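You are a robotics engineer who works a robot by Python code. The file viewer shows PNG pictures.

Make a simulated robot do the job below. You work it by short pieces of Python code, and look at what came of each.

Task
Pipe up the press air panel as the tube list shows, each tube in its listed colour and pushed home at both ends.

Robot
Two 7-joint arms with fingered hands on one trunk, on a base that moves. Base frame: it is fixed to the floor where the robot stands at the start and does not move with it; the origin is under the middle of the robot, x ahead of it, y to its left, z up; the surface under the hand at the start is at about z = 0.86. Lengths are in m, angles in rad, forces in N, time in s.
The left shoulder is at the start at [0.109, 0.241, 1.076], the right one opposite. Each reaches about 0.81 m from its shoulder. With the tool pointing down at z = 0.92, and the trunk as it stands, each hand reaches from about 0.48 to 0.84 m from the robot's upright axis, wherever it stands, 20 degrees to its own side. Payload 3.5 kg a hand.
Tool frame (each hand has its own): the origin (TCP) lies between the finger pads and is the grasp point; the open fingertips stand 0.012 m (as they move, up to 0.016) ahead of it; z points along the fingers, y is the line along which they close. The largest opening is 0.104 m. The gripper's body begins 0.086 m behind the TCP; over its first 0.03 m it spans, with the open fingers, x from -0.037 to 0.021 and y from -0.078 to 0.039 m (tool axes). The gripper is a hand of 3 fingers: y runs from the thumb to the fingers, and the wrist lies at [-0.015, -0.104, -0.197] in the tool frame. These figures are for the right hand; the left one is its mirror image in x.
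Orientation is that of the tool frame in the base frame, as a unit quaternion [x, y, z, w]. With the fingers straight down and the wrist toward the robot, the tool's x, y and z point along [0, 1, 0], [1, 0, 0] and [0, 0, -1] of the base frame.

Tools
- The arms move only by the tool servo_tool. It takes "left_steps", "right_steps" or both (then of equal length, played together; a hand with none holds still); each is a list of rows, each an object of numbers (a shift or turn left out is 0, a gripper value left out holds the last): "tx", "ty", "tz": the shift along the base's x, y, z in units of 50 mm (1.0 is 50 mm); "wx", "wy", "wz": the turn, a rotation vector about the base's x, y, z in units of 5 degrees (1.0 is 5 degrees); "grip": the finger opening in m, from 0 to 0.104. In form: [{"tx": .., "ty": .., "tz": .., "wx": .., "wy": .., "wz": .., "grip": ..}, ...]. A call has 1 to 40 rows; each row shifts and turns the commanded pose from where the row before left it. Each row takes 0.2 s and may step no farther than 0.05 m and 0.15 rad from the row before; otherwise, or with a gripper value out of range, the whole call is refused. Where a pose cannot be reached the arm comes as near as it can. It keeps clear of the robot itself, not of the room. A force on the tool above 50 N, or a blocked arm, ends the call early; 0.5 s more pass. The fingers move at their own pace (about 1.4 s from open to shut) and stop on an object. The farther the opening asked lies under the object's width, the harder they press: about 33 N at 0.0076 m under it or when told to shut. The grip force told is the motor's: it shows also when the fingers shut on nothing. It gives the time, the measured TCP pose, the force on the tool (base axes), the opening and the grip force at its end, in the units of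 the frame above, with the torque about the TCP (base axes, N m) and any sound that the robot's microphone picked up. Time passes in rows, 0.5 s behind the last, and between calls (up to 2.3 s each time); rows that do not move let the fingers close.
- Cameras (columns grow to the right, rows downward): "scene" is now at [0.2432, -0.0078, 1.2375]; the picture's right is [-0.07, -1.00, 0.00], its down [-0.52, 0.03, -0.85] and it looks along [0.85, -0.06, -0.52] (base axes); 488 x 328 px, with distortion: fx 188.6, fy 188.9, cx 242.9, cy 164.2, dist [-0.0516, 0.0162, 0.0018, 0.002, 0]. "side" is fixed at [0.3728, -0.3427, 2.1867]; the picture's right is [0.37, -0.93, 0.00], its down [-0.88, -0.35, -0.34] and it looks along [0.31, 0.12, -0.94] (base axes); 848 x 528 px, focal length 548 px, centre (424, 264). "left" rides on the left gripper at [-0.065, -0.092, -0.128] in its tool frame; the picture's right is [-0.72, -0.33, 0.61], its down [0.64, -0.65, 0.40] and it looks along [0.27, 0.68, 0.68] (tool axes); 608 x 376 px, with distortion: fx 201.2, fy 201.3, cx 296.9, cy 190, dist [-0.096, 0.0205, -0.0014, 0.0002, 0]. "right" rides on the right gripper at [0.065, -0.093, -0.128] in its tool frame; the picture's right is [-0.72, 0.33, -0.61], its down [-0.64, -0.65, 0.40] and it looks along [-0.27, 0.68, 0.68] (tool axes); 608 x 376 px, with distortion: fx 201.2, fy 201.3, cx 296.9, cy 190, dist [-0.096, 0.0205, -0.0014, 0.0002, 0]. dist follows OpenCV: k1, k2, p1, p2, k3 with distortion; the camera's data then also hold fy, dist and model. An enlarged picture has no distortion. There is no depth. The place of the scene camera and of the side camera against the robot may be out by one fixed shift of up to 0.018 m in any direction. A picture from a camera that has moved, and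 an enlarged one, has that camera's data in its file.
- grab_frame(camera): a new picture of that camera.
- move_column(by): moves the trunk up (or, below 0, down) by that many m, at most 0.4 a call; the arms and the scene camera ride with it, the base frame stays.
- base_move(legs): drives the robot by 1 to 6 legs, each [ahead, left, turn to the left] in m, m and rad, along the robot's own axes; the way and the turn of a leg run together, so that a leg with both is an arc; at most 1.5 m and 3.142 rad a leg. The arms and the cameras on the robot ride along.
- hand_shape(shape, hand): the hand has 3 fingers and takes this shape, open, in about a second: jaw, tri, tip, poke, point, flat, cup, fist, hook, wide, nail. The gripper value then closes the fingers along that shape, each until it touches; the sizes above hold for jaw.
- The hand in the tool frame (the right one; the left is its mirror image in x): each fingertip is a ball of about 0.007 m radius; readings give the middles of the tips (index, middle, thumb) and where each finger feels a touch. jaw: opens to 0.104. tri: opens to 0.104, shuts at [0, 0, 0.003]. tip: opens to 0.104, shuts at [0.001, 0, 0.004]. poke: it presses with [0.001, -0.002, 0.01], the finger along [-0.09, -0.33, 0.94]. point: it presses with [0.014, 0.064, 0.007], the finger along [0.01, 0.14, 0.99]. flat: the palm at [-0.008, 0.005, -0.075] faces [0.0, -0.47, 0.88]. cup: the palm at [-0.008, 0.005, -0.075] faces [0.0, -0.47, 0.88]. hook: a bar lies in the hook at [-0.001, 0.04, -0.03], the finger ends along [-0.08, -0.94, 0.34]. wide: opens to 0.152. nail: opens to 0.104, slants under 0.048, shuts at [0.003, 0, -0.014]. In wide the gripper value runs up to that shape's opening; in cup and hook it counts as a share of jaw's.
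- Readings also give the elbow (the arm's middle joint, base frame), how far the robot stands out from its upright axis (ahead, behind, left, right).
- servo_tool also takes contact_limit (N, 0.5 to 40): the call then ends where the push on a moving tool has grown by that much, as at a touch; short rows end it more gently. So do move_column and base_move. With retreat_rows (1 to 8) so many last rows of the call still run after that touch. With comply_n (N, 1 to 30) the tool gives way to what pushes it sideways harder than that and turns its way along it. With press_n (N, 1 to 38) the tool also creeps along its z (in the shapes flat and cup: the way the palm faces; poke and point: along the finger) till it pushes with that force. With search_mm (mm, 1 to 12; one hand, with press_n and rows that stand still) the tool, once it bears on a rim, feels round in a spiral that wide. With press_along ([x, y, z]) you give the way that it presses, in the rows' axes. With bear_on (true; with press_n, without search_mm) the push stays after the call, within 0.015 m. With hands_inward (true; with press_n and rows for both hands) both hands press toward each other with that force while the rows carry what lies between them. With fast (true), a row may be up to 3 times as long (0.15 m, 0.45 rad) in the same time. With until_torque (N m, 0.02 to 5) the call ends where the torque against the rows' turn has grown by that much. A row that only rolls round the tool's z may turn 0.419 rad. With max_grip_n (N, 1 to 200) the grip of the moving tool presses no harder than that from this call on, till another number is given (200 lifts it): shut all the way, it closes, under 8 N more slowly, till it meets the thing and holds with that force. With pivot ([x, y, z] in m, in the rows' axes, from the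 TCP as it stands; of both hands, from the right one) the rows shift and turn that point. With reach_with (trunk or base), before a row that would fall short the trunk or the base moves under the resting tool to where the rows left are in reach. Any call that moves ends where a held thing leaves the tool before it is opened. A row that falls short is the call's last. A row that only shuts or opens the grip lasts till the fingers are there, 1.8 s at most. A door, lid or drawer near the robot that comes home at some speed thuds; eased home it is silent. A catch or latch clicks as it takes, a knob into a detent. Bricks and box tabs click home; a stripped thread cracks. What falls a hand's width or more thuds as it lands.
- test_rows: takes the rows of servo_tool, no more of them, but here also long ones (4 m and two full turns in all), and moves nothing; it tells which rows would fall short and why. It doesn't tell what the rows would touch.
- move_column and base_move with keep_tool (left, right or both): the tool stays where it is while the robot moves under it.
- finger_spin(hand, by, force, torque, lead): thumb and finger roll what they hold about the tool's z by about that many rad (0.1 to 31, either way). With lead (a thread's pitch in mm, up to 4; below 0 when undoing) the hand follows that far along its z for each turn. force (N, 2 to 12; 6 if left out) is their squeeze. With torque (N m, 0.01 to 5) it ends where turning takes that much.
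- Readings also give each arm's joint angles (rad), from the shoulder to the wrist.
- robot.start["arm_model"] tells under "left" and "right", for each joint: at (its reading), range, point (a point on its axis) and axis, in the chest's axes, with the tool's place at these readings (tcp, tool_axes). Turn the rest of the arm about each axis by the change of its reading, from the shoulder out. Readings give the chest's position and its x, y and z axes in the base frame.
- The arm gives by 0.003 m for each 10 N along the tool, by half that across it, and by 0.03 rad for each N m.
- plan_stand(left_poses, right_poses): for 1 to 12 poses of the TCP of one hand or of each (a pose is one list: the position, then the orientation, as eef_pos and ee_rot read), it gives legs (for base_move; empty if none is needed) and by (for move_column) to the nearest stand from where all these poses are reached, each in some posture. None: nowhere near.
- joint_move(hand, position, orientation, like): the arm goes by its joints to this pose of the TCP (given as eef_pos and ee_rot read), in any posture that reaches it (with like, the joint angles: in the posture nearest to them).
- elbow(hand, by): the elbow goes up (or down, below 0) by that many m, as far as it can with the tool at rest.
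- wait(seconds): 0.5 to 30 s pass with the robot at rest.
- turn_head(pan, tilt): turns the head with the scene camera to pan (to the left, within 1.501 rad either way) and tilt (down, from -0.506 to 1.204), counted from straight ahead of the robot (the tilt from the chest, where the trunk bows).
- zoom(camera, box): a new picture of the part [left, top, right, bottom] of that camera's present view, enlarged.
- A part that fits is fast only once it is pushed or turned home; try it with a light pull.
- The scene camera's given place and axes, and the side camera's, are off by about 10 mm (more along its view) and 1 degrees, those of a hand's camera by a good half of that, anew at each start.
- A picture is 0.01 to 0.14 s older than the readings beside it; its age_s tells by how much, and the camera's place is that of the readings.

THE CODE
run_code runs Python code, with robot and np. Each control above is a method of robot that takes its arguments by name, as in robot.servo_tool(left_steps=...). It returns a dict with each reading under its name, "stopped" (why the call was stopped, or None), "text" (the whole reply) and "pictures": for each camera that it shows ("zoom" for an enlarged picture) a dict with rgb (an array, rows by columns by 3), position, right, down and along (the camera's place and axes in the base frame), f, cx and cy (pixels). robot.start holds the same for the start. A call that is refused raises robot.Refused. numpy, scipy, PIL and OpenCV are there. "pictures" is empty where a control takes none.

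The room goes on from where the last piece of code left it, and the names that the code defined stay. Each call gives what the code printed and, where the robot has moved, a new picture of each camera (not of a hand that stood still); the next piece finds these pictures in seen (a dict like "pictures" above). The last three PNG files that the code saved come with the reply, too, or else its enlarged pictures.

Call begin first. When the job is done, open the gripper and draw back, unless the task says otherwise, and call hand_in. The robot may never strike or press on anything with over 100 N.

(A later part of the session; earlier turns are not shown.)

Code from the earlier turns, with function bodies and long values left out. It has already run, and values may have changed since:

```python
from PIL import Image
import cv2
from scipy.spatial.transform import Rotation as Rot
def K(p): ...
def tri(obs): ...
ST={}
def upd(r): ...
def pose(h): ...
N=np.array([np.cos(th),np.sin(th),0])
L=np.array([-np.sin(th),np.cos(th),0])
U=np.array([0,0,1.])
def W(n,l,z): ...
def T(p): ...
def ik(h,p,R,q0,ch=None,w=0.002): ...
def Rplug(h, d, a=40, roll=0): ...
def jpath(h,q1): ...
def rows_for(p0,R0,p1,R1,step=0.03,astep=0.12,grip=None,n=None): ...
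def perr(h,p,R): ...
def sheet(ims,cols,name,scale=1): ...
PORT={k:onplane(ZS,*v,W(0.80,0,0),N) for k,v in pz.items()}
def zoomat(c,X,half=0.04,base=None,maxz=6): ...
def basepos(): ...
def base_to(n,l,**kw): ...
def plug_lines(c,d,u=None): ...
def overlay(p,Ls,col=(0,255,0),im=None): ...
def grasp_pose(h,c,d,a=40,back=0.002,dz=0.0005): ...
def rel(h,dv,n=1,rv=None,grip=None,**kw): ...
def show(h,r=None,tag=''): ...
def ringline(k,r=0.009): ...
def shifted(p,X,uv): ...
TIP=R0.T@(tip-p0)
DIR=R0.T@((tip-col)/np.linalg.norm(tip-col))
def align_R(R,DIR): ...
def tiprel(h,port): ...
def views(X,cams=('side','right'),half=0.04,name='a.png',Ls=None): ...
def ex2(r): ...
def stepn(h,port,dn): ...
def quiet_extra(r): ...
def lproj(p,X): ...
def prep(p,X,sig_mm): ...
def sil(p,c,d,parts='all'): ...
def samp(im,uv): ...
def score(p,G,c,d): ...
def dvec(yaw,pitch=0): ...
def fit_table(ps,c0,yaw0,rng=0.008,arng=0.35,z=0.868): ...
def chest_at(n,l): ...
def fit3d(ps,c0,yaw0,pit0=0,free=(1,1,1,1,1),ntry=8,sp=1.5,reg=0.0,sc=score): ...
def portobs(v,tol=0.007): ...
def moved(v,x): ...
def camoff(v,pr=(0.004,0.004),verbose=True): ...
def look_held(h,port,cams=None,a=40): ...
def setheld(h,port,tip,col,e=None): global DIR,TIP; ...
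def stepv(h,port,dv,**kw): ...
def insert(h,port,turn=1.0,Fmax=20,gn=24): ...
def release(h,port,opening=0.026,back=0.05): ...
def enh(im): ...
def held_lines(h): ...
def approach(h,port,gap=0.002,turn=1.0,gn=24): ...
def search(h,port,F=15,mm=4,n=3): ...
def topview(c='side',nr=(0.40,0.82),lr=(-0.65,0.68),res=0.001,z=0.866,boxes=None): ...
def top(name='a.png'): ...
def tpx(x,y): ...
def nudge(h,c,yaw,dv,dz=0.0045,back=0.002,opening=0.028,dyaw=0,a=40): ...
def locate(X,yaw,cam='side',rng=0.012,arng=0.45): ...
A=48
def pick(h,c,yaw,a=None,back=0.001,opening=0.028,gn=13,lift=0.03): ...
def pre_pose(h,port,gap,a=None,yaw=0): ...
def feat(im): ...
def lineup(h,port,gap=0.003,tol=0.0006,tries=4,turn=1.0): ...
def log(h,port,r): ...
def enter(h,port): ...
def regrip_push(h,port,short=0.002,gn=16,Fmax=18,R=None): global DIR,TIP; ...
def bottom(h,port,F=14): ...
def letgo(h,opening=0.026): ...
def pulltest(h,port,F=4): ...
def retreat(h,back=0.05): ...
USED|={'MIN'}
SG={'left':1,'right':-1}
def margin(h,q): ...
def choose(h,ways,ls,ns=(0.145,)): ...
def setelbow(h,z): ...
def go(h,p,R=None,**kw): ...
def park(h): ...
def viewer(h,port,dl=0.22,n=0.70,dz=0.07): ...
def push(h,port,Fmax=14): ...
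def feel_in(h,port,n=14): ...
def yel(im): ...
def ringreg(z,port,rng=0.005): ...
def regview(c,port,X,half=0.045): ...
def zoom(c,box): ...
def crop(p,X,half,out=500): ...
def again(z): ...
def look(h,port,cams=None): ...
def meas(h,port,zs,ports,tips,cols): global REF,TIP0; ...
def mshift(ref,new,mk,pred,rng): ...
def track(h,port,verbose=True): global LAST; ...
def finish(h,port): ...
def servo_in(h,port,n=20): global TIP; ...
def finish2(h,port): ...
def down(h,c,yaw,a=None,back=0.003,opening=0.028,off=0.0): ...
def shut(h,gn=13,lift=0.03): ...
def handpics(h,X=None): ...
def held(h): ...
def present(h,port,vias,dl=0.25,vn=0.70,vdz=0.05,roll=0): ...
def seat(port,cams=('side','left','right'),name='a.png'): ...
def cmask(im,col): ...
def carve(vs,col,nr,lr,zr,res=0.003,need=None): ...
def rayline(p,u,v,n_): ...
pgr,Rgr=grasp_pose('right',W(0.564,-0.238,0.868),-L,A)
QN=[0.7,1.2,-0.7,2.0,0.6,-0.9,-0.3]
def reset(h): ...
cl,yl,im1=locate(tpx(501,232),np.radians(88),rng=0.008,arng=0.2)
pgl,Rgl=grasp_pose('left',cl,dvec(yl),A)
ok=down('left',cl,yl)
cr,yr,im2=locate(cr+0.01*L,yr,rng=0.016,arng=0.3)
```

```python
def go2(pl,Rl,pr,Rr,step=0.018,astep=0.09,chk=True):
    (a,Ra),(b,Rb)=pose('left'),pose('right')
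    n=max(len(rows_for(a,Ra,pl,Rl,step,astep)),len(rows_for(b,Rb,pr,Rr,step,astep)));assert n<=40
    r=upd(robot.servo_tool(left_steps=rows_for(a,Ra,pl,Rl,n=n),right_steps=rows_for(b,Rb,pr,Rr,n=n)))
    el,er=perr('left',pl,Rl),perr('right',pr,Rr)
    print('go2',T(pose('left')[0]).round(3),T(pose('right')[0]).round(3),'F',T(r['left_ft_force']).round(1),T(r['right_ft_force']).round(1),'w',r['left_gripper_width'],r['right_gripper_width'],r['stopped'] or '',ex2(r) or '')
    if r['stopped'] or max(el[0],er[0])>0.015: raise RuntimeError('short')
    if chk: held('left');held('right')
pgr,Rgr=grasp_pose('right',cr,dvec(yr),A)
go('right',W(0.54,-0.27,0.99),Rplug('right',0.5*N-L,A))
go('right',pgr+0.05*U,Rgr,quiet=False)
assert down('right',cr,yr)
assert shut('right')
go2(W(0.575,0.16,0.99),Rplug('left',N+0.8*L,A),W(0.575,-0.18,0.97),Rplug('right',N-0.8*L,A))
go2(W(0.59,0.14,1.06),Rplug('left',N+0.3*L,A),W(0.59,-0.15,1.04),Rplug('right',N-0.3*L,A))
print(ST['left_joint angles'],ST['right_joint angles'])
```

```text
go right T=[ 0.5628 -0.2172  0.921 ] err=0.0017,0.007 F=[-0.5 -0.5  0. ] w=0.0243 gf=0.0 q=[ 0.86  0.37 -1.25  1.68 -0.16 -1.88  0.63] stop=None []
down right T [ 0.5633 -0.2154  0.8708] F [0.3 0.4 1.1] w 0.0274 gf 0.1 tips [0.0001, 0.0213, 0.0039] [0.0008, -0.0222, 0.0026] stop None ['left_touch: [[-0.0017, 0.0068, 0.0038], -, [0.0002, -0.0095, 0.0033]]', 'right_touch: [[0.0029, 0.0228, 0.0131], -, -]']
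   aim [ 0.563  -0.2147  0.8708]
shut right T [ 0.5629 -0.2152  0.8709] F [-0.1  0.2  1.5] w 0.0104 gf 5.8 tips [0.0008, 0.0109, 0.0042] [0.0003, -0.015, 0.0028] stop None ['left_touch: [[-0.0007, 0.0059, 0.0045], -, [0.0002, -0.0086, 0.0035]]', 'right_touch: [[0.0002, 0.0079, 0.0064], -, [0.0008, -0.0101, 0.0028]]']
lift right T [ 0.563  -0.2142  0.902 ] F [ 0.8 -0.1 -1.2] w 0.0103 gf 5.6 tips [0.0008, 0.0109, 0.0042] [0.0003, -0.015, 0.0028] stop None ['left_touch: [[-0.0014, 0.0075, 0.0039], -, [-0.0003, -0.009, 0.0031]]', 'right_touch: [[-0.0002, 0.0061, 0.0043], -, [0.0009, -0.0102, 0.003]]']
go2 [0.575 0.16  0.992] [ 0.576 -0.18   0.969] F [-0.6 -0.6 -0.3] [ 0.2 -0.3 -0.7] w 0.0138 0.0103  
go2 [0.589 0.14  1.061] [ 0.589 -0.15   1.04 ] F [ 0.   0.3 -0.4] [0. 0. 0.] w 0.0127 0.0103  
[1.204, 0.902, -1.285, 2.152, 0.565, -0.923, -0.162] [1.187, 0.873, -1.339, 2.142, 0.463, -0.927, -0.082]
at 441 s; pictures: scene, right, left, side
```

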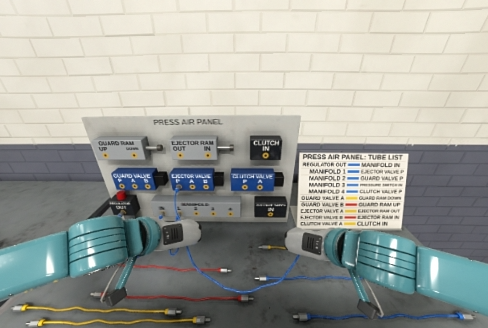

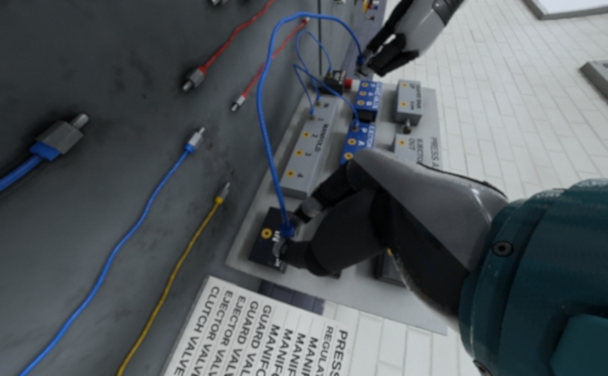

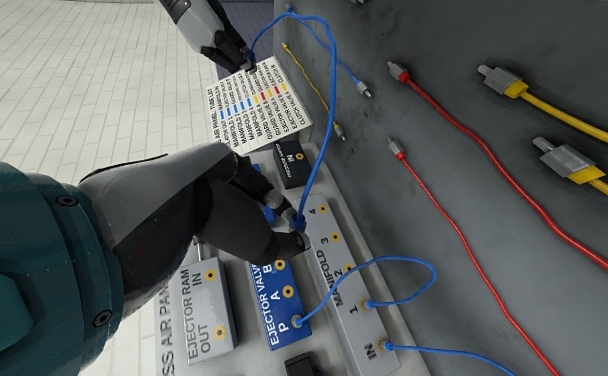

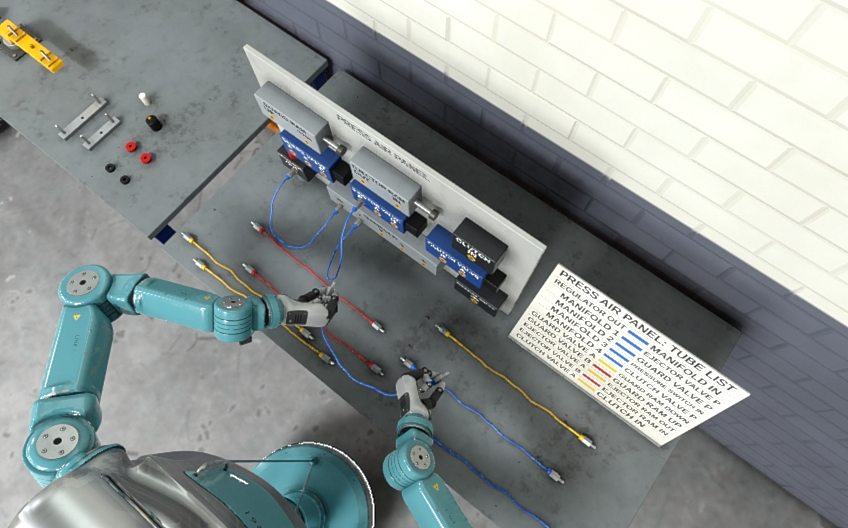

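```python
base_to(0.06,0.29);held('left');held('right')
base_to(0.145,0.29);held('left');held('right')
p1,R1=pre_pose('left','GP',0.013)
go2(p1-0.04*N,R1,W(0.675,0.16,1.05),Rplug('right',N,A))
go('left',p1,R1,step=0.008,quiet=False)
r=upd(robot.wait(seconds=0.5));show('left',r)
zs=look('left','GP')
```

```text
base (array([0.0595, 0.2933]), -0.0010000000000000009) None ['left_touch: [[-0.0012, 0.0069, 0.0037], -, [0.0002, -0.0078, 0.0028]]', 'right_touch: [[0.0004, 0.0078, 0.0035], -, [0.0015, -0.0088, 0.0027]]']
base (array([0.148 , 0.2875]), 0.0030000000000000027) None ['left_touch: [[-0.0009, 0.0066, 0.0038], -, [0.0004, -0.008, 0.0035]]', 'right_touch: [[0.0003, 0.0067, 0.0038], -, [0.001, -0.009, 0.0029]]']
go2 [0.722 0.435 1.066] [0.676 0.158 1.05 ] F [ 0.6 -1.  -0.5] [-0.3 -0.4  0.3] w 0.0121 0.009  
go left T=[0.7596 0.4338 1.0648] err=0.0005,0.007 F=[ 0.   0.2 -0.7] w=0.0121 gf=5.9 q=[ 1.4   0.81 -1.42  1.69  1.29 -0.56 -0.95] stop=None []
 left T [0.7593 0.4336 1.0645] F [-0.5  0.6  0.3] w 0.0121 gf 6.1 tips [-0.0012, 0.0116, 0.0044] [-0.0004, -0.0135, 0.0025] stop None ['left_touch: [[-0.0013, 0.0067, 0.0039], -, [-0.0005, -0.0077, 0.0026]]', 'right_touch: [[0.0, 0.0071, 0.0044], -, [-0.0001, -0.0088, 0.0027]]']
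at 448 s; pictures: scene, right, left, side, a.png
```

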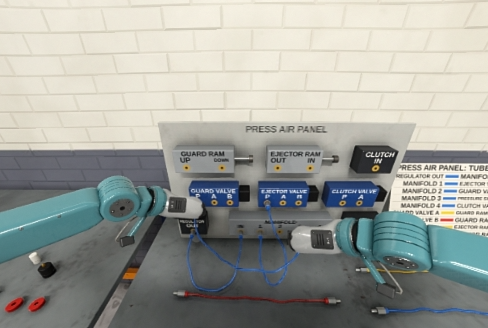

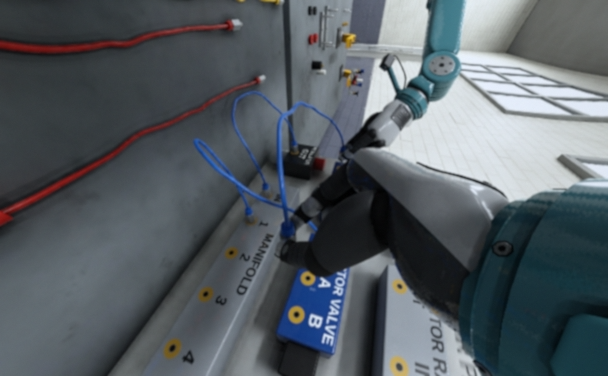

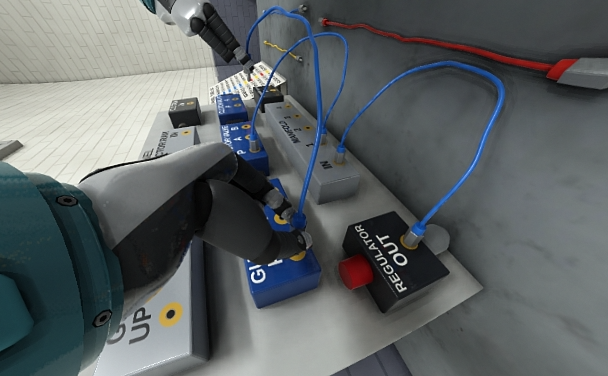

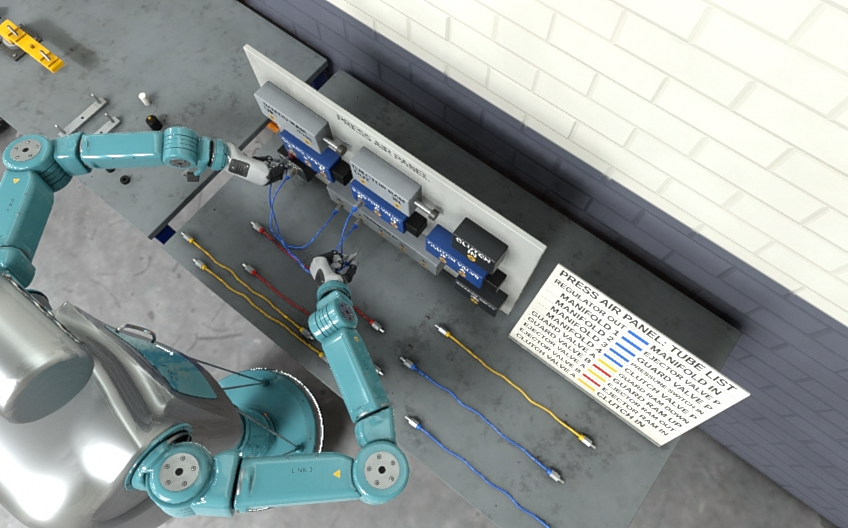

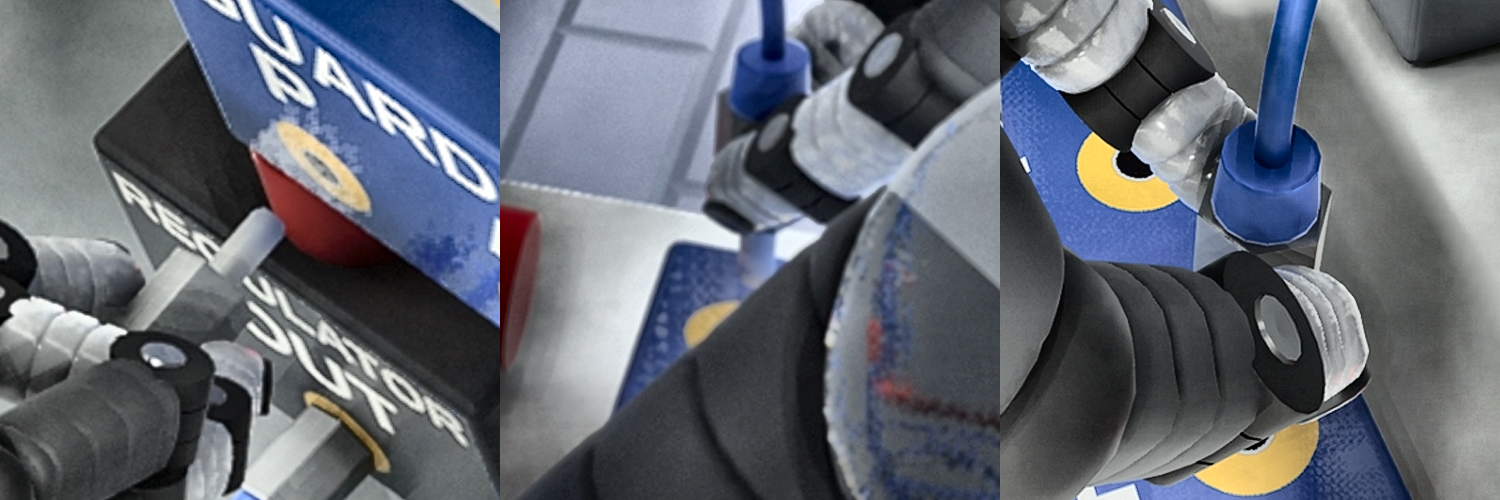

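```python
def extra(r):
    known=('time','left_','right_','trunk travel','robot x','stands out','chest ','head pan')
    return [l for l in r['text'].split('\n') if l and not l.startswith(known) and 'allow' not in l]
def ex2(r): return extra(r)
def show(h,r=None,tag=''):
    s=r or ST;tl=[l[len(h)+7:] for l in r['text'].split('\n') if l.startswith(h+'_touch')] if r else ''
    print(tag,h,'T',T(s[h+'_eef_pos']),'F',T(s[h+'_ft_force']).round(1),'w',s[h+'_gripper_width'],'gf',s[h+'_grip_force'],s['stopped'] or '',(tl if tag in('down','lift') else ''),(extra(r) or '') if r else '')
go('right',W(0.685,0.17,1.115),step=0.015);held('right')
r=upd(robot.wait(seconds=0.5));zs=look('left','GP')
```

```text
at 450 s; pictures: scene, right, side, a.png
```

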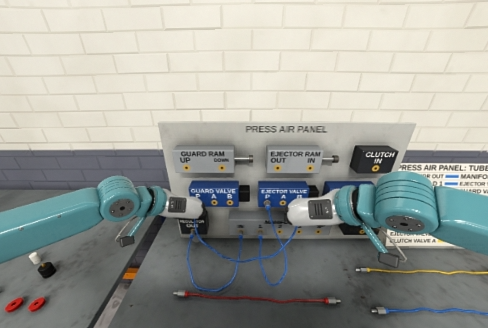

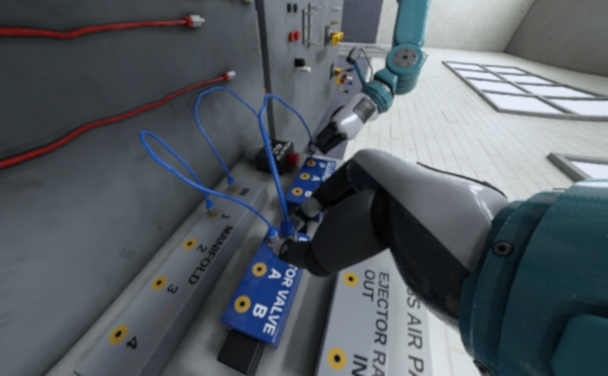

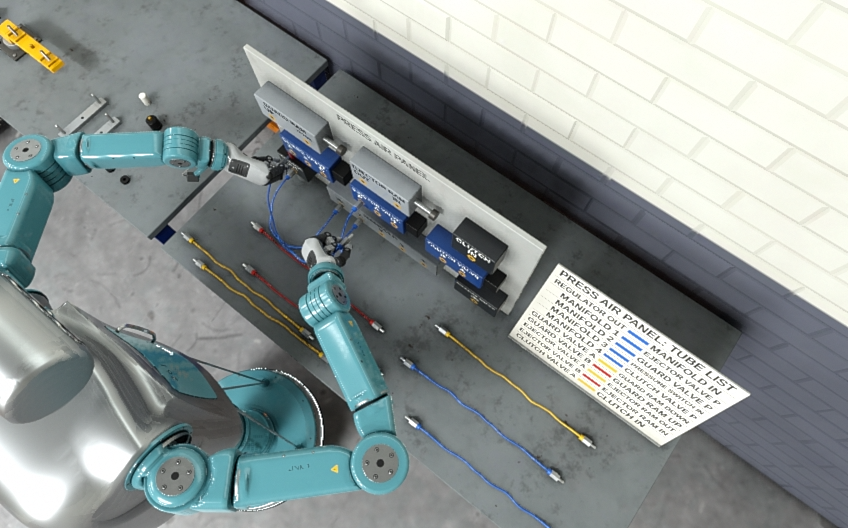

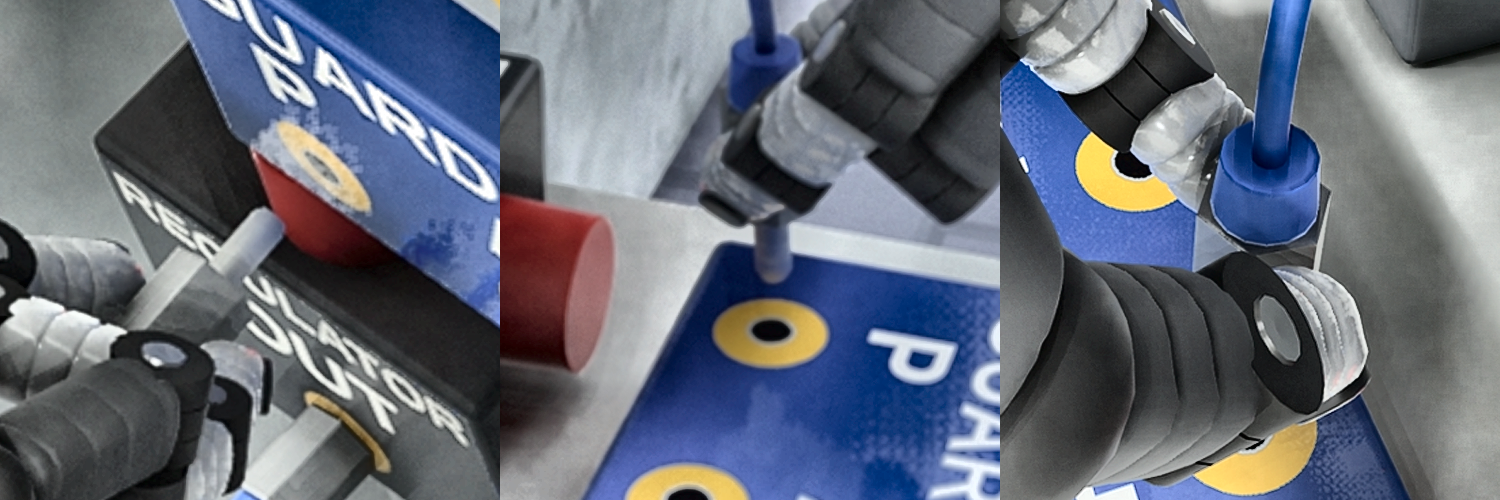

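```python
meas('left','GP',zs,[(323,166),(271,330),None],[(271,216),(274,277),None],[None,(265,49),(270,158)])
ok=finish('left','GP');print(ok);show('right')
zs=seat('GP')
```

```text
tip-port [-0.0117 -0.0002  0.0004] len 0.0413 yaw,pitch [-1.2  4.5] TIP [ 0.018  -0.0002  0.023 ] (array([0.0005, 0.0005]), array([0.0003, 0.0003]))
   seen [-11.7  -0.3   0.5] read [-11.7  -0.2   0.4] [1.0, 1, 1.0, 1.0] 0.0 F [0.  0.3 0.2] 0.0121 5.6
   seen [-4.2  0.2 -0.3] read [-4.4  1.2 -0.1] [0.77, 1, 0.86, 0.99] 0.0 F [ 0.5  0.4 -0.5] 0.0121 5.8
   seen [-1.1  0.1  0. ] read [-0.4  0.1 -0.1] [0.77, 1, 0.8, 0.98] 0.2 F [-0.3 -0.3 -0.6] 0.0121 6.2
   seen [ 1.  -0.2  0. ] read [-0.1  0.7 -0.3] [0.77, 1, 0.78, 0.97] 0.2 F [ 0.2  0.1 -0.2] 0.0121 5.7
   seen [ 3.1 -0.3  0.2] read [ 1.3  0.7 -1.2] [0.74, 1, 0.76, 0.95] 0.3 F [-0.8  0.1  0. ] 0.0122 6.5
   seen [ 4.6 -0.6  0.6] read [3.1 0.1 0.4] [0.69, 1, 0.72, 0.95] 0.3 F [-1.7 -0.5  0.6] 0.0122 7.9
   [ 7.2 -1.   0.3] [-4.2 -0.1 -0.1] 0.0128 14.8  
   [ 9.7 -0.9 -0.5] [-4.2  0.2  0.8] 0.0124 14.7  
   [10.3 -0.9 -0.4] [-7.   0.4  1.4] 0.0124 14.9  
   [11.4 -0.3 -1.3] [-9.4  0.3  2. ] 0.0124 14.8  
   [12.2 -1.5 -0.7] [-13.3   2.6   2.4] 0.0126 14.7  
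   [13.1  0.   1.3] [-15.    1.    1.9] 0.013 14.6  
push: short
open left T [0.7784 0.4342 1.0633] F [-0.6  0.4  0.3] w 0.0266 gf 0.0   
at left T [0.7752 0.433  1.065 ] F [0.2 0.4 0.5] w 0.0265 gf 0.1   
   aim [0.7741 0.4341 1.0644]
shut left T [0.7732 0.4335 1.0633] F [-0.1 -1.1 -0.1] w 0.0098 gf 15.5   
   [13.1 -1.4  2. ] [-2.5 -1.1 -0.3] 0.0098 16.4  
   [13.6  0.3  1.9] [-5.6 -0.3 -1.6] 0.01 16.1  
   [14.  -1.6  0.7] [-7.6 -0.4  0.8] 0.0101 15.9  
   [16.8 -1.   1.8] [-9.8 -1.6  0.9] 0.0105 15.8  
   [16.9 -1.2  2.2] [-11.5   0.8   3.2] 0.0106 15.9  
   [18.1 -1.   3.9] [-14.6   1.1   3.9] 0.0106 16.0  
   [17.3 -1.5  3.1] [-15.4   0.3   3.1] 0.0107 16.1  
   [20.4 -0.5  2.3] [-15.    1.    1.8] 0.0107 16.4  
   [22.5 -0.7  0.9] [-14.9   0.8   1.6] 0.0108 16.4  
   [23.3 -0.2  1.4] [-15.4   1.4   1.3] 0.0119 16.5  
   [31.8  0.7 -6. ] [ -3.1   0.2 -10. ] 0.0103 15.8  
no snap
False
 right T [0.6855 0.1728 1.1153] F [-0.7 -0.2  0. ] w 0.0098 gf 6.1
at 470 s; pictures: scene, left, side, a.png
```

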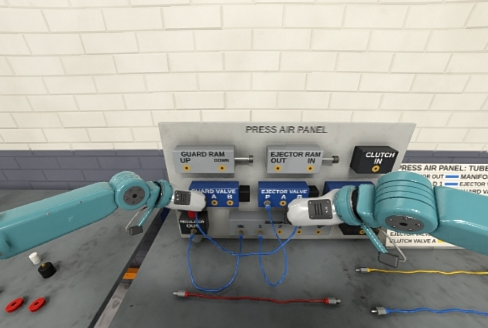

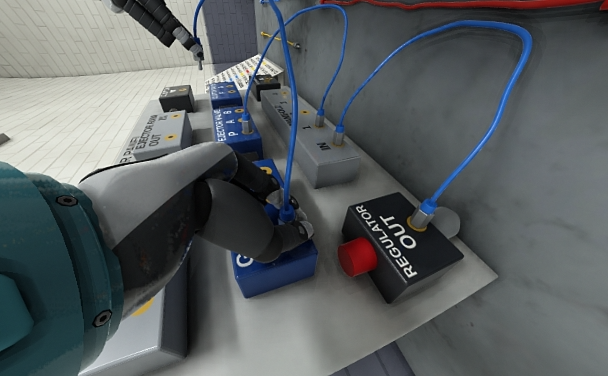

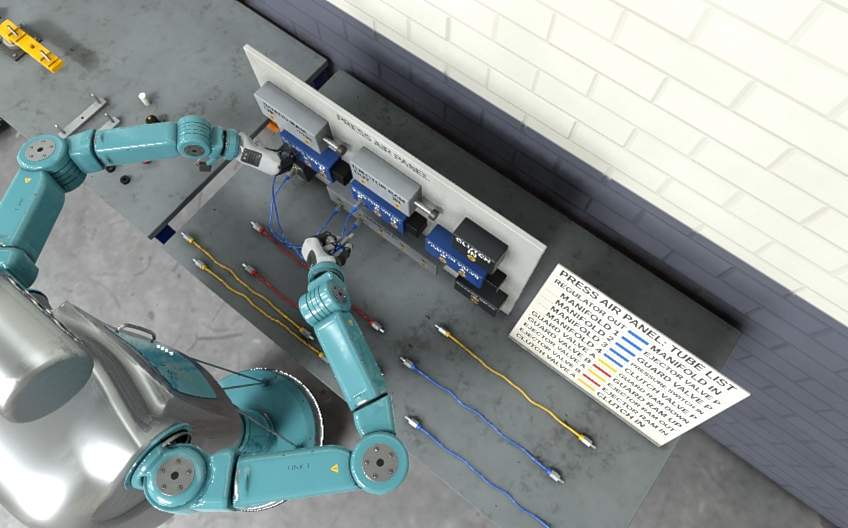

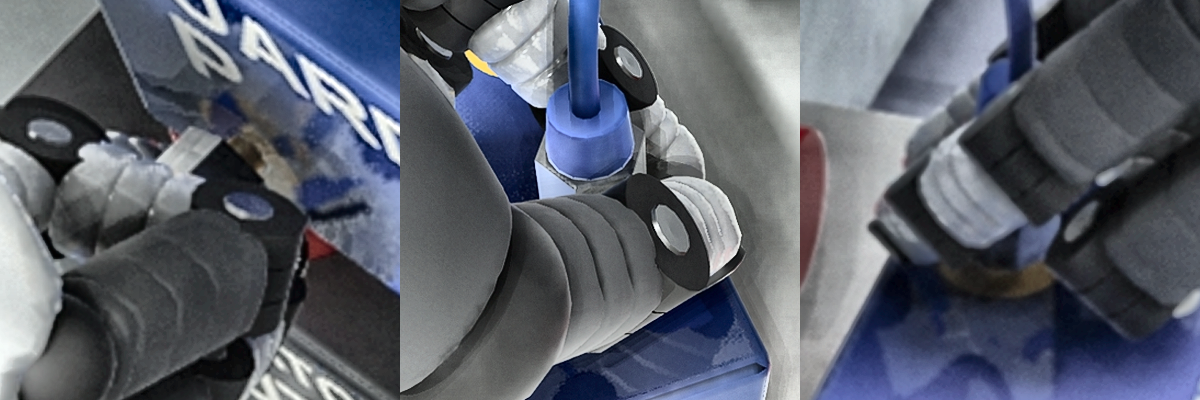

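```python
r=rel('left',-0.004*N,1,grip=0.032);r=rel('left',[0,0,0],1,grip=0.032);show('left',r)
r=rel('left',-0.02*N+0.002*U,3);show('left',r)
r=rel('left',-0.015*N+0.02*U,3);show('left',r)
X=PORT['GP']-0.01*N;zs=[crop(zoomat(c,X,0.03),X,0.03,400) for c in('side','left','right')]
sheet([enh(z['rgb']) for z in zs]+[overlay(z,plug_lines(X,N)+[ringline('GP',0.0095)]) for z in zs],3,'a.png')
```

```text
left T [0.7883 0.4321 1.0647] F [-6.5 -0.3 -0.1] w 0.0333 gf 9.7   
 left T [0.7869 0.4338 1.0654] F [ 0.1 -0.2  0.6] w 0.0327 gf 0.1 stopped in row 3 (left hand): the held thing left the tool; the commanded pose is now the measured one  ['stopped in row 3 (left hand): the held thing left the tool; the commanded pose is now the measured one']
 left T [0.7719 0.434  1.0844] F [ 0.2 -0.2  0.7] w 0.0339 gf 0.0
at 474 s; pictures: scene, left, side, a.png
```

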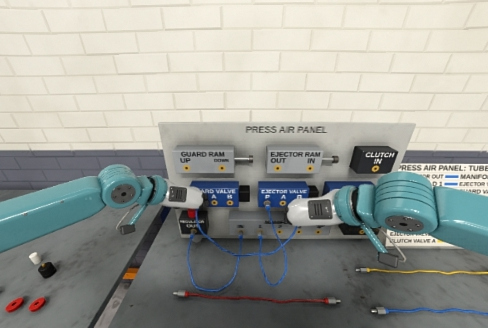

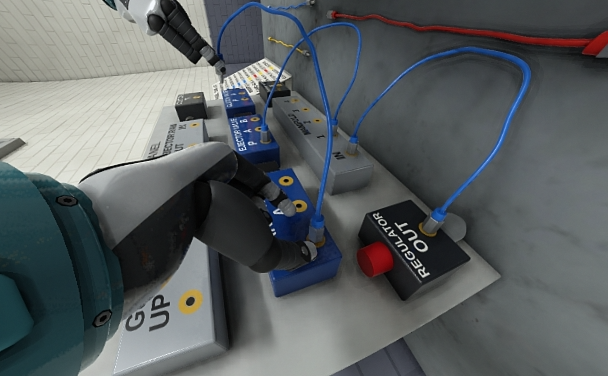

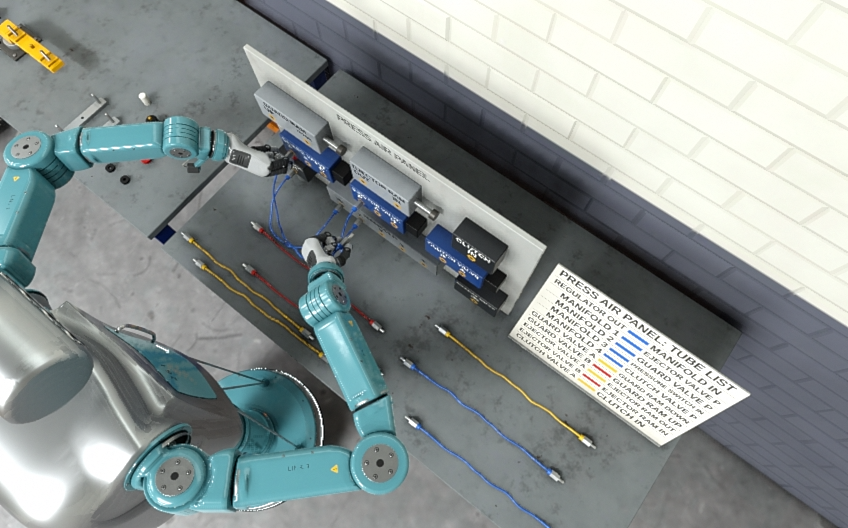

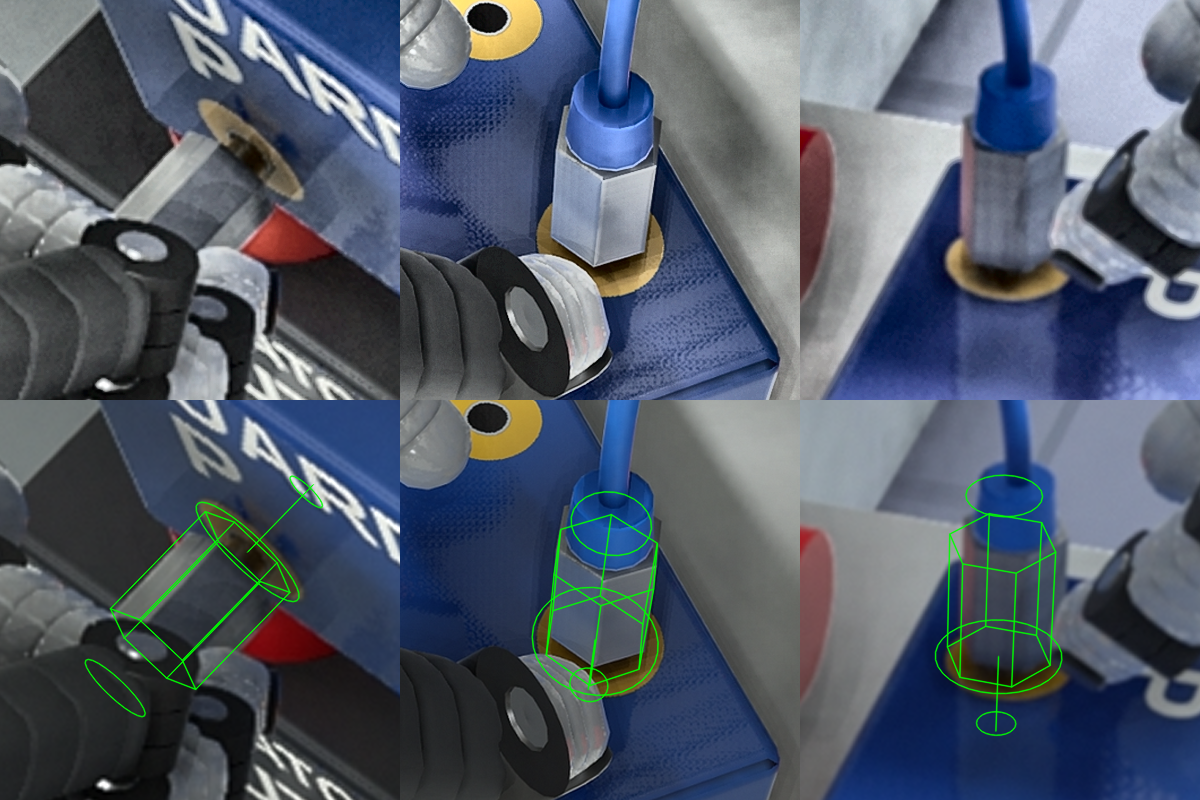

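```python
def regrip_push(h,port,short=0.004,gn=28,Fmax=27,R=None):
    global TIP,DIR
    R=pose(h)[1] if R is None else R;g=PORT[port]-(0.0225+short)*N;p=g-R@np.array([0,0,0.004])
    go(h,p-0.006*N,R,step=0.008,grip=0.027);e1=p-0.006*N-pose(h)[0];rel(h,0.002*N,1);e2=p-0.004*N-pose(h)[0]
    r=rel(h,0.004*N+(e1+e2)/2,2);show(h,r,'at')
    r=rel(h,[0,0,0],1,grip=0.0,max_grip_n=gn);show(h,r,'shut')
    p0,R0=pose(h);TIP=R0.T@(PORT[port]+(0.014-short)*N-p0);DIR=R0.T@N;snap='snap' in r['text'];Fn=T(r[h+'_ft_force'])
    for i in range(14):
        if snap: break
        r=rel(h,0.002*N-0.0002*(0*Fn[1]*L+0*Fn[2]*U),1);Fn=log(h,port,r);t=tiprel(h,port)
        if 'snap' in r['text']: snap=True
        if r['stopped'] or Fn[0]<-Fmax or t[0]>0.021 or abs(Fn[2])>8: break
    return snap
ok=regrip_push('left','GP',R=Rplug('left',N,A));print(ok)
zs=seat('GP')
```

```text
at left T [0.7724 0.4321 1.0658] F [ 0.6 -0.7 -0.1] w 0.0248 gf 0.1   
shut left T [0.7692 0.4321 1.064 ] F [-4.1  0.2  0.4] w 0.0076 gf 28.1   
   [10.2 -0.5  0.5] [-6.3  0.7 -0.4] 0.0069 28.2  
   [10.6  0.7  0.6] [-10.2   0.1  -1. ] 0.0069 28.1  
   [14.6  0.4  0.6] [-8.8 -0.9 -0.2] 0.0069 28.4  
   [15.5 -0.4 -0.4] [-10.2   1.    1.1] 0.0069 28.2  ['heard: snap']
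True
at 480 s; pictures: scene, left, side, a.png
```

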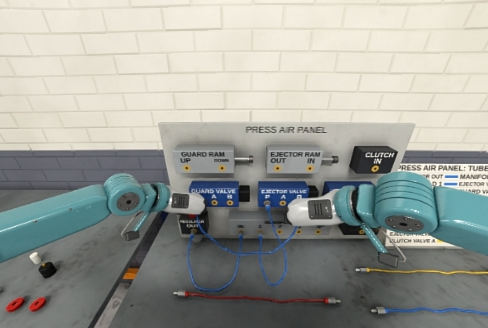

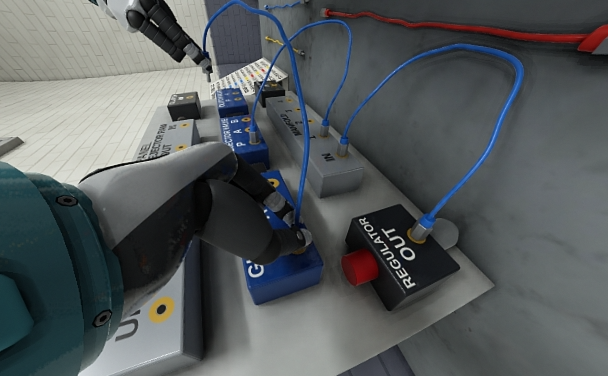

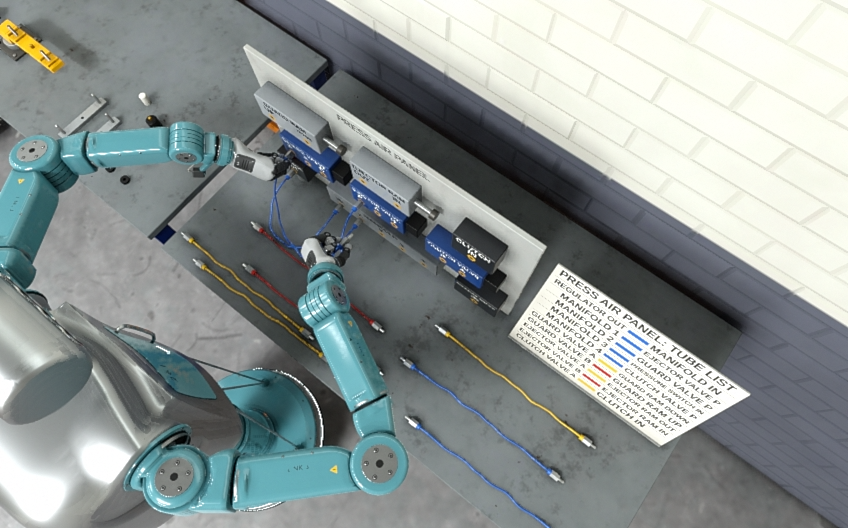

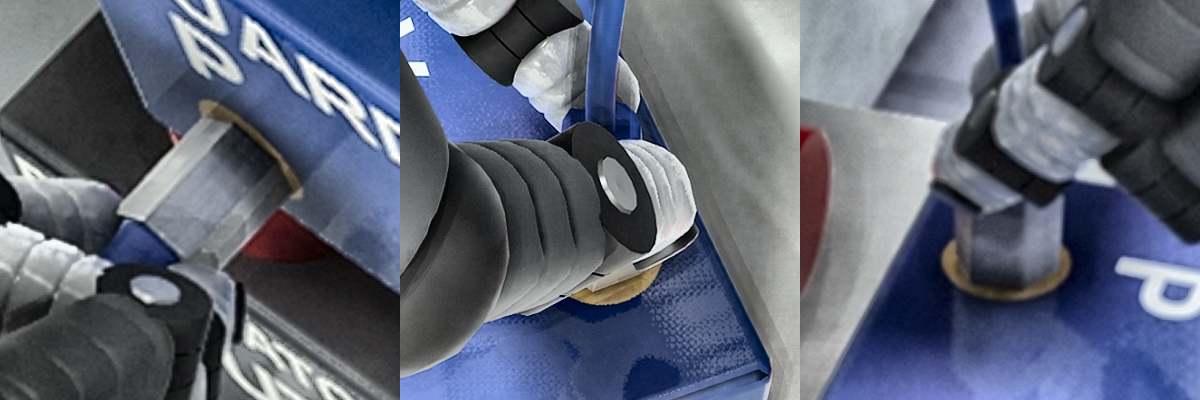

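```python
def push(h,port,Fmax=8.5):
    rel(h,[0,0,0],1,max_grip_n=15)
    for i in range(14):
        t=tiprel(h,port);r=rel(h,(0.004 if t[0]<0.006 else 0.002)*N,2 if t[0]<0.006 else 1);Fn=log(h,port,r);t=tiprel(h,port)
        if 'snap' in r['text']: return 'snap'
        if r['stopped']: return 'stop'
        if t[0]<0.0055 and Fn[0]<-7: return 'rim'
        if Fn[0]<-Fmax or t[0]>0.013: return 'short'
def tail(h,port):
    bottom(h,port);letgo(h);pulltest(h,port);retreat(h);USED.add(port);return True
def finish2(h,port):
    s=push(h,port);print('push:',s)
    if s in('stop','rim'): return False
    letgo(h);rel(h,-0.008*N,2)
    if s=='short':
        if not regrip_push(h,port): print('no snap');return False
    else: regrip_push(h,port,short=0.0005,Fmax=12)
    return tail(h,port)
tail('left','GP');seat('GP',name='b.png')
go('left',W(0.69,0.51,1.09),Rplug('left',N,40))
for p in[(0.68,0.165,1.03),(0.69,0.172,0.92),(0.73,0.174,0.925)]:
    go('right',W(*p),Rplug('right',N,A),step=0.015,quiet=False);held('right')
zs=present('right','M2',[],dl=0)
```

```text
[15.6 -0.3 -0.3] [-12.4   0.    0.2] 0.0069 28.4  
   [15.9 -0.3 -0.4] [-14.8   0.7  -0.3] 0.0069 28.0  
open left T [0.7721 0.4326 1.0663] F [-0.   0.5  0.4] w 0.0266 gf 0.0   
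   pull [(-0.2, 2.1), (-0.5, 3.7), (-2.6, 7.0)]  
back left T [0.7463 0.4367 1.1083] F [ 0.4  0.2 -0.8] w 0.025 gf 0.0   
go right T=[0.6799 0.1653 1.0297] err=0.0005,0.002 F=[-1.3 -0.3  0. ] w=0.0098 gf=6.2 q=[ 1.26  0.92 -1.43  2.02  0.8  -0.58 -0.5 ] stop=None []
go right T=[0.6886 0.1732 0.9202] err=0.0018,0.003 F=[-0.4  0.6 -0.2] w=0.0095 gf=5.8 q=[ 1.02  0.8  -1.44  1.78  0.57 -0.4  -0.49] stop=None []
go right T=[0.7317 0.1727 0.9252] err=0.0022,0.008 F=[-0.   0.5 -0.8] w=0.0094 gf=5.9 q=[ 1.18  0.72 -1.57  1.6   0.78 -0.3  -0.59] stop=None []
go right T=[0.7603 0.1739 0.9434] err=0.0029,0.003 F=[ 0.4 -0.4 -1.6] w=0.0094 gf=6.2 q=[ 1.31  0.67 -1.67  1.5   0.96 -0.25 -0.67] stop=None []
 right T [0.7598 0.1773 0.9449] F [-0.  -0.6  0. ] w 0.0094 gf 5.9
at 498 s; pictures: scene, right, left, side, b.png, a.png
```

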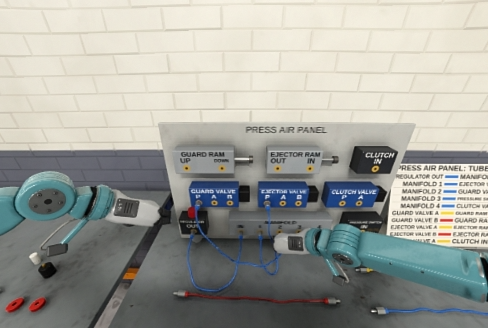

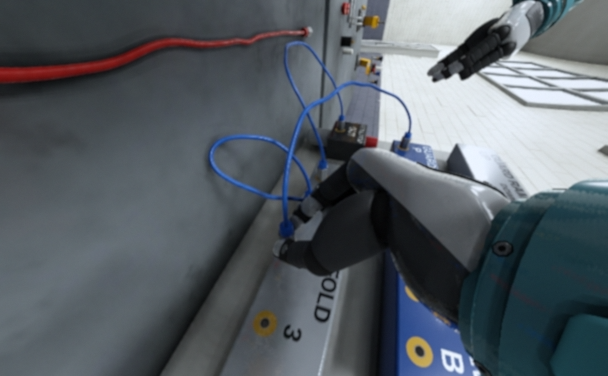

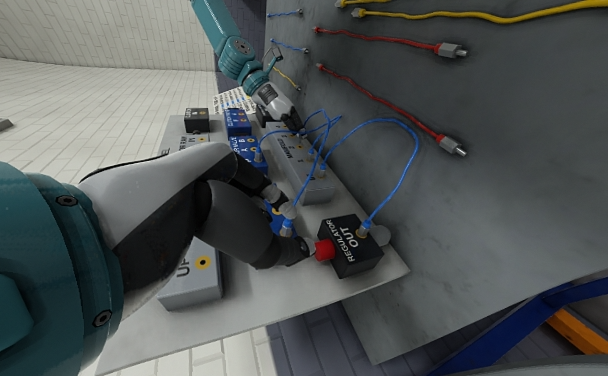

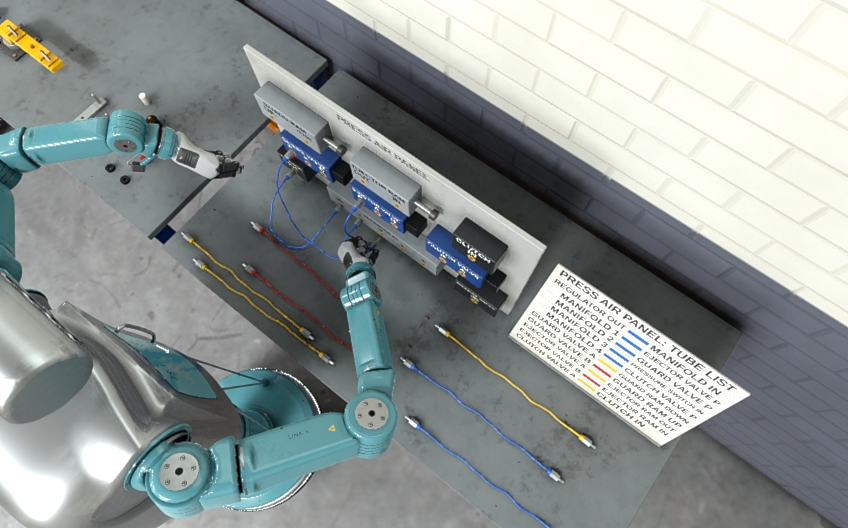

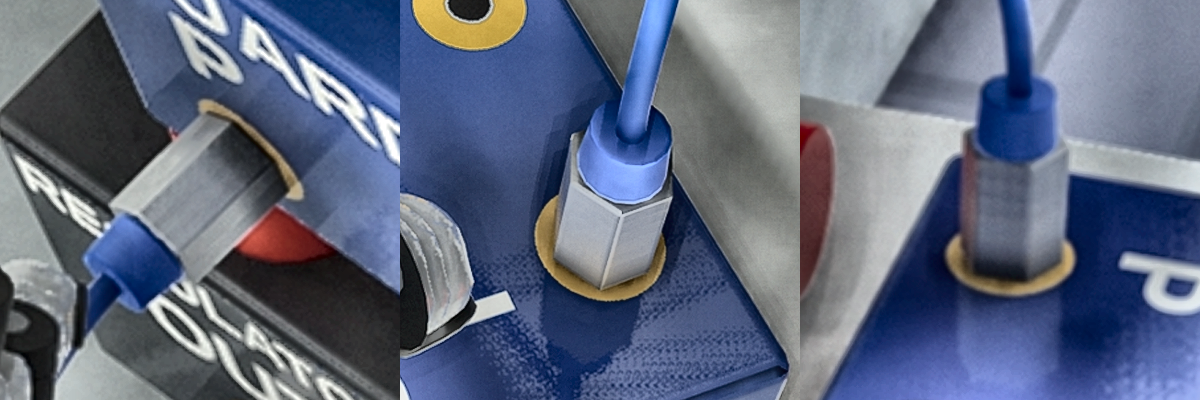

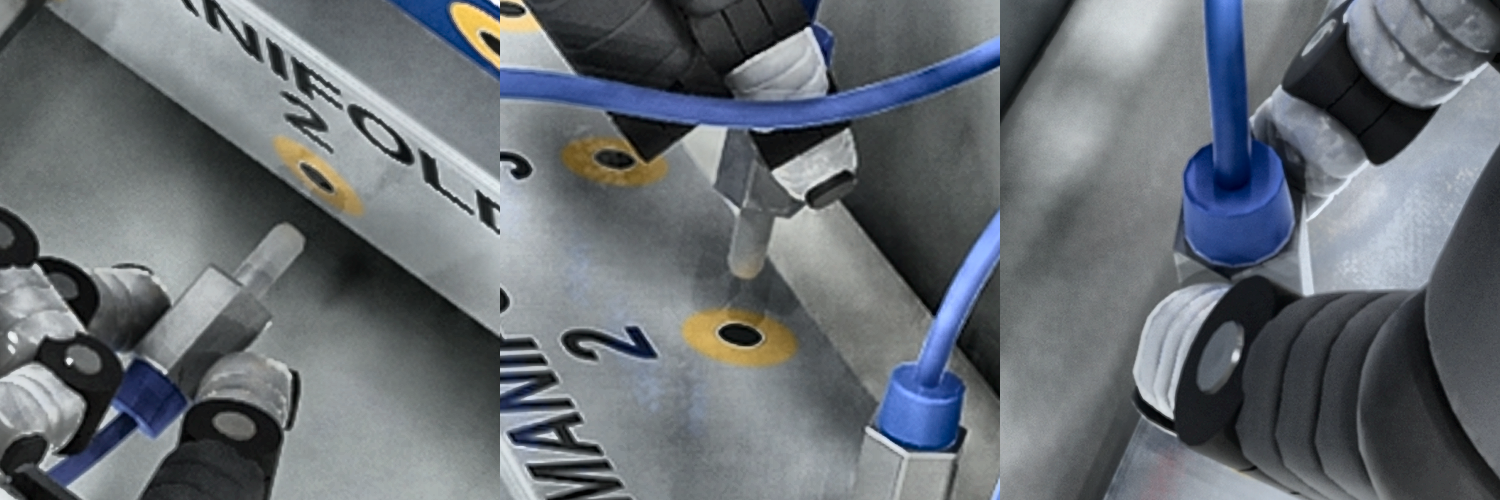

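```python
def nocol(im,f):
    i=im.astype(int);m=((i.max(2)-i.min(2))>0.3*i.max(2)+8).astype(np.uint8);m=cv2.dilate(m,np.ones((13,13),np.uint8));return f*(1-m)[...,None]
NOCOL=set()
def track(h,port,verbose=True):
    p,R=pose(h);Xp=p+R@TIP;ob=[];sc_=[]
    for v in REF:
        new=again(v);f0,f1=feat(v['rgb']),feat(new);px=v['f']/np.linalg.norm(TIP0-v['position']);bg=np.zeros(2);s2=1
        I=lambda X: tuple(int(x) for x in lproj(v,X[None])[0])
        if v['cam']!='side':
            mk=np.zeros(new.shape[:2],np.uint8);sg=np.sign((v['position']-PORT[port])@L)
            cv2.fillConvexPoly(mk,np.array([I(PORT[port]+a*sg*L+b*U) for a,b in((0.002,-0.014),(0.002,0.008),(-0.008,0.012),(-0.008,0.03),(0.025,0.03),(0.025,-0.014))]),1)
            bg,s2=mshift(f0,f1,mk,(0,0),int(0.003*px))
        if v['cam'] in NOCOL: f0,f1=nocol(v['rgb'],f0).astype(np.float32),nocol(new,f1).astype(np.float32)
        mk=np.zeros(new.shape[:2],np.uint8);cv2.line(mk,I(TIP0-0.019*N),I(TIP0-0.038*N),1,int(0.02*px))
        d,s1=mshift(f0,f1,mk,(lproj(v,Xp[None])-lproj(v,TIP0[None]))[0]+bg,int(0.004*px))
        ob.append((v,*(lproj(v,(TIP0-0.026*N)[None])[0]+d-bg)));sc_+=[round(s1,2),round(s2,2)]
    Y,e=tri(ob);t=T(Y+0.026*N-PORT[port])
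    if verbose: print('   seen',(t*1e3).round(1),'read',(tiprel(h,port)*1e3).round(1),min(sc_),round(e[0]*1e3,1),'Fn',T(ST[h+'_ft_force']).round(1)[0],ST[h+'_gripper_width'])
    return t,min(sc_)
NOCOL={'left'}
meas('right','M2',zs,[(319,176),(241,335),None],[(293,231),(245,271),None],[(134,419),None,(233,179)])
ok=finish('right','M2');print(ok)
zs=seat('M2')
```

```text
tip-port [-0.0103 -0.0028 -0.0002] len 0.0424 yaw,pitch [0.  0.4] TIP [-0.0172 -0.0037  0.0243] (array([0.0001, 0.0001]), array([0.0003, 0.0003]))
   seen [-10.3  -2.8  -0.3] read [-10.3  -2.8  -0.2] 0.99 0.0 Fn -0.0 0.0094
   seen [-2.4 -0.1 -0.8] read [-2.7 -1.2 -1.2] 0.71 0.3 Fn -0.1 0.0094
   seen [-2.4  0.2 -0.5] read [-2.5 -1.3 -1.1] 0.69 0.2 Fn -0.0 0.0094
   seen [ 0.3 -0.2  0.2] read [ 2.1 -1.8  0.3] 0.61 0.5 Fn -0.7 0.0094
   seen [2.6 0.4 0.5] read [ 1.  -0.7 -0.1] 0.55 0.4 Fn -0.7 0.0094
   seen [3.2 0.6 0.3] read [ 2.1 -0.3 -0.3] 0.54 0.5 Fn -1.5 0.0094
   seen [4.7 0.8 0.5] read [ 4.  -0.6  0.6] 0.44 0.9 Fn -1.8 0.0096
tracking lost
not entered
False
at 502 s; pictures: scene, right, side, a.png
```

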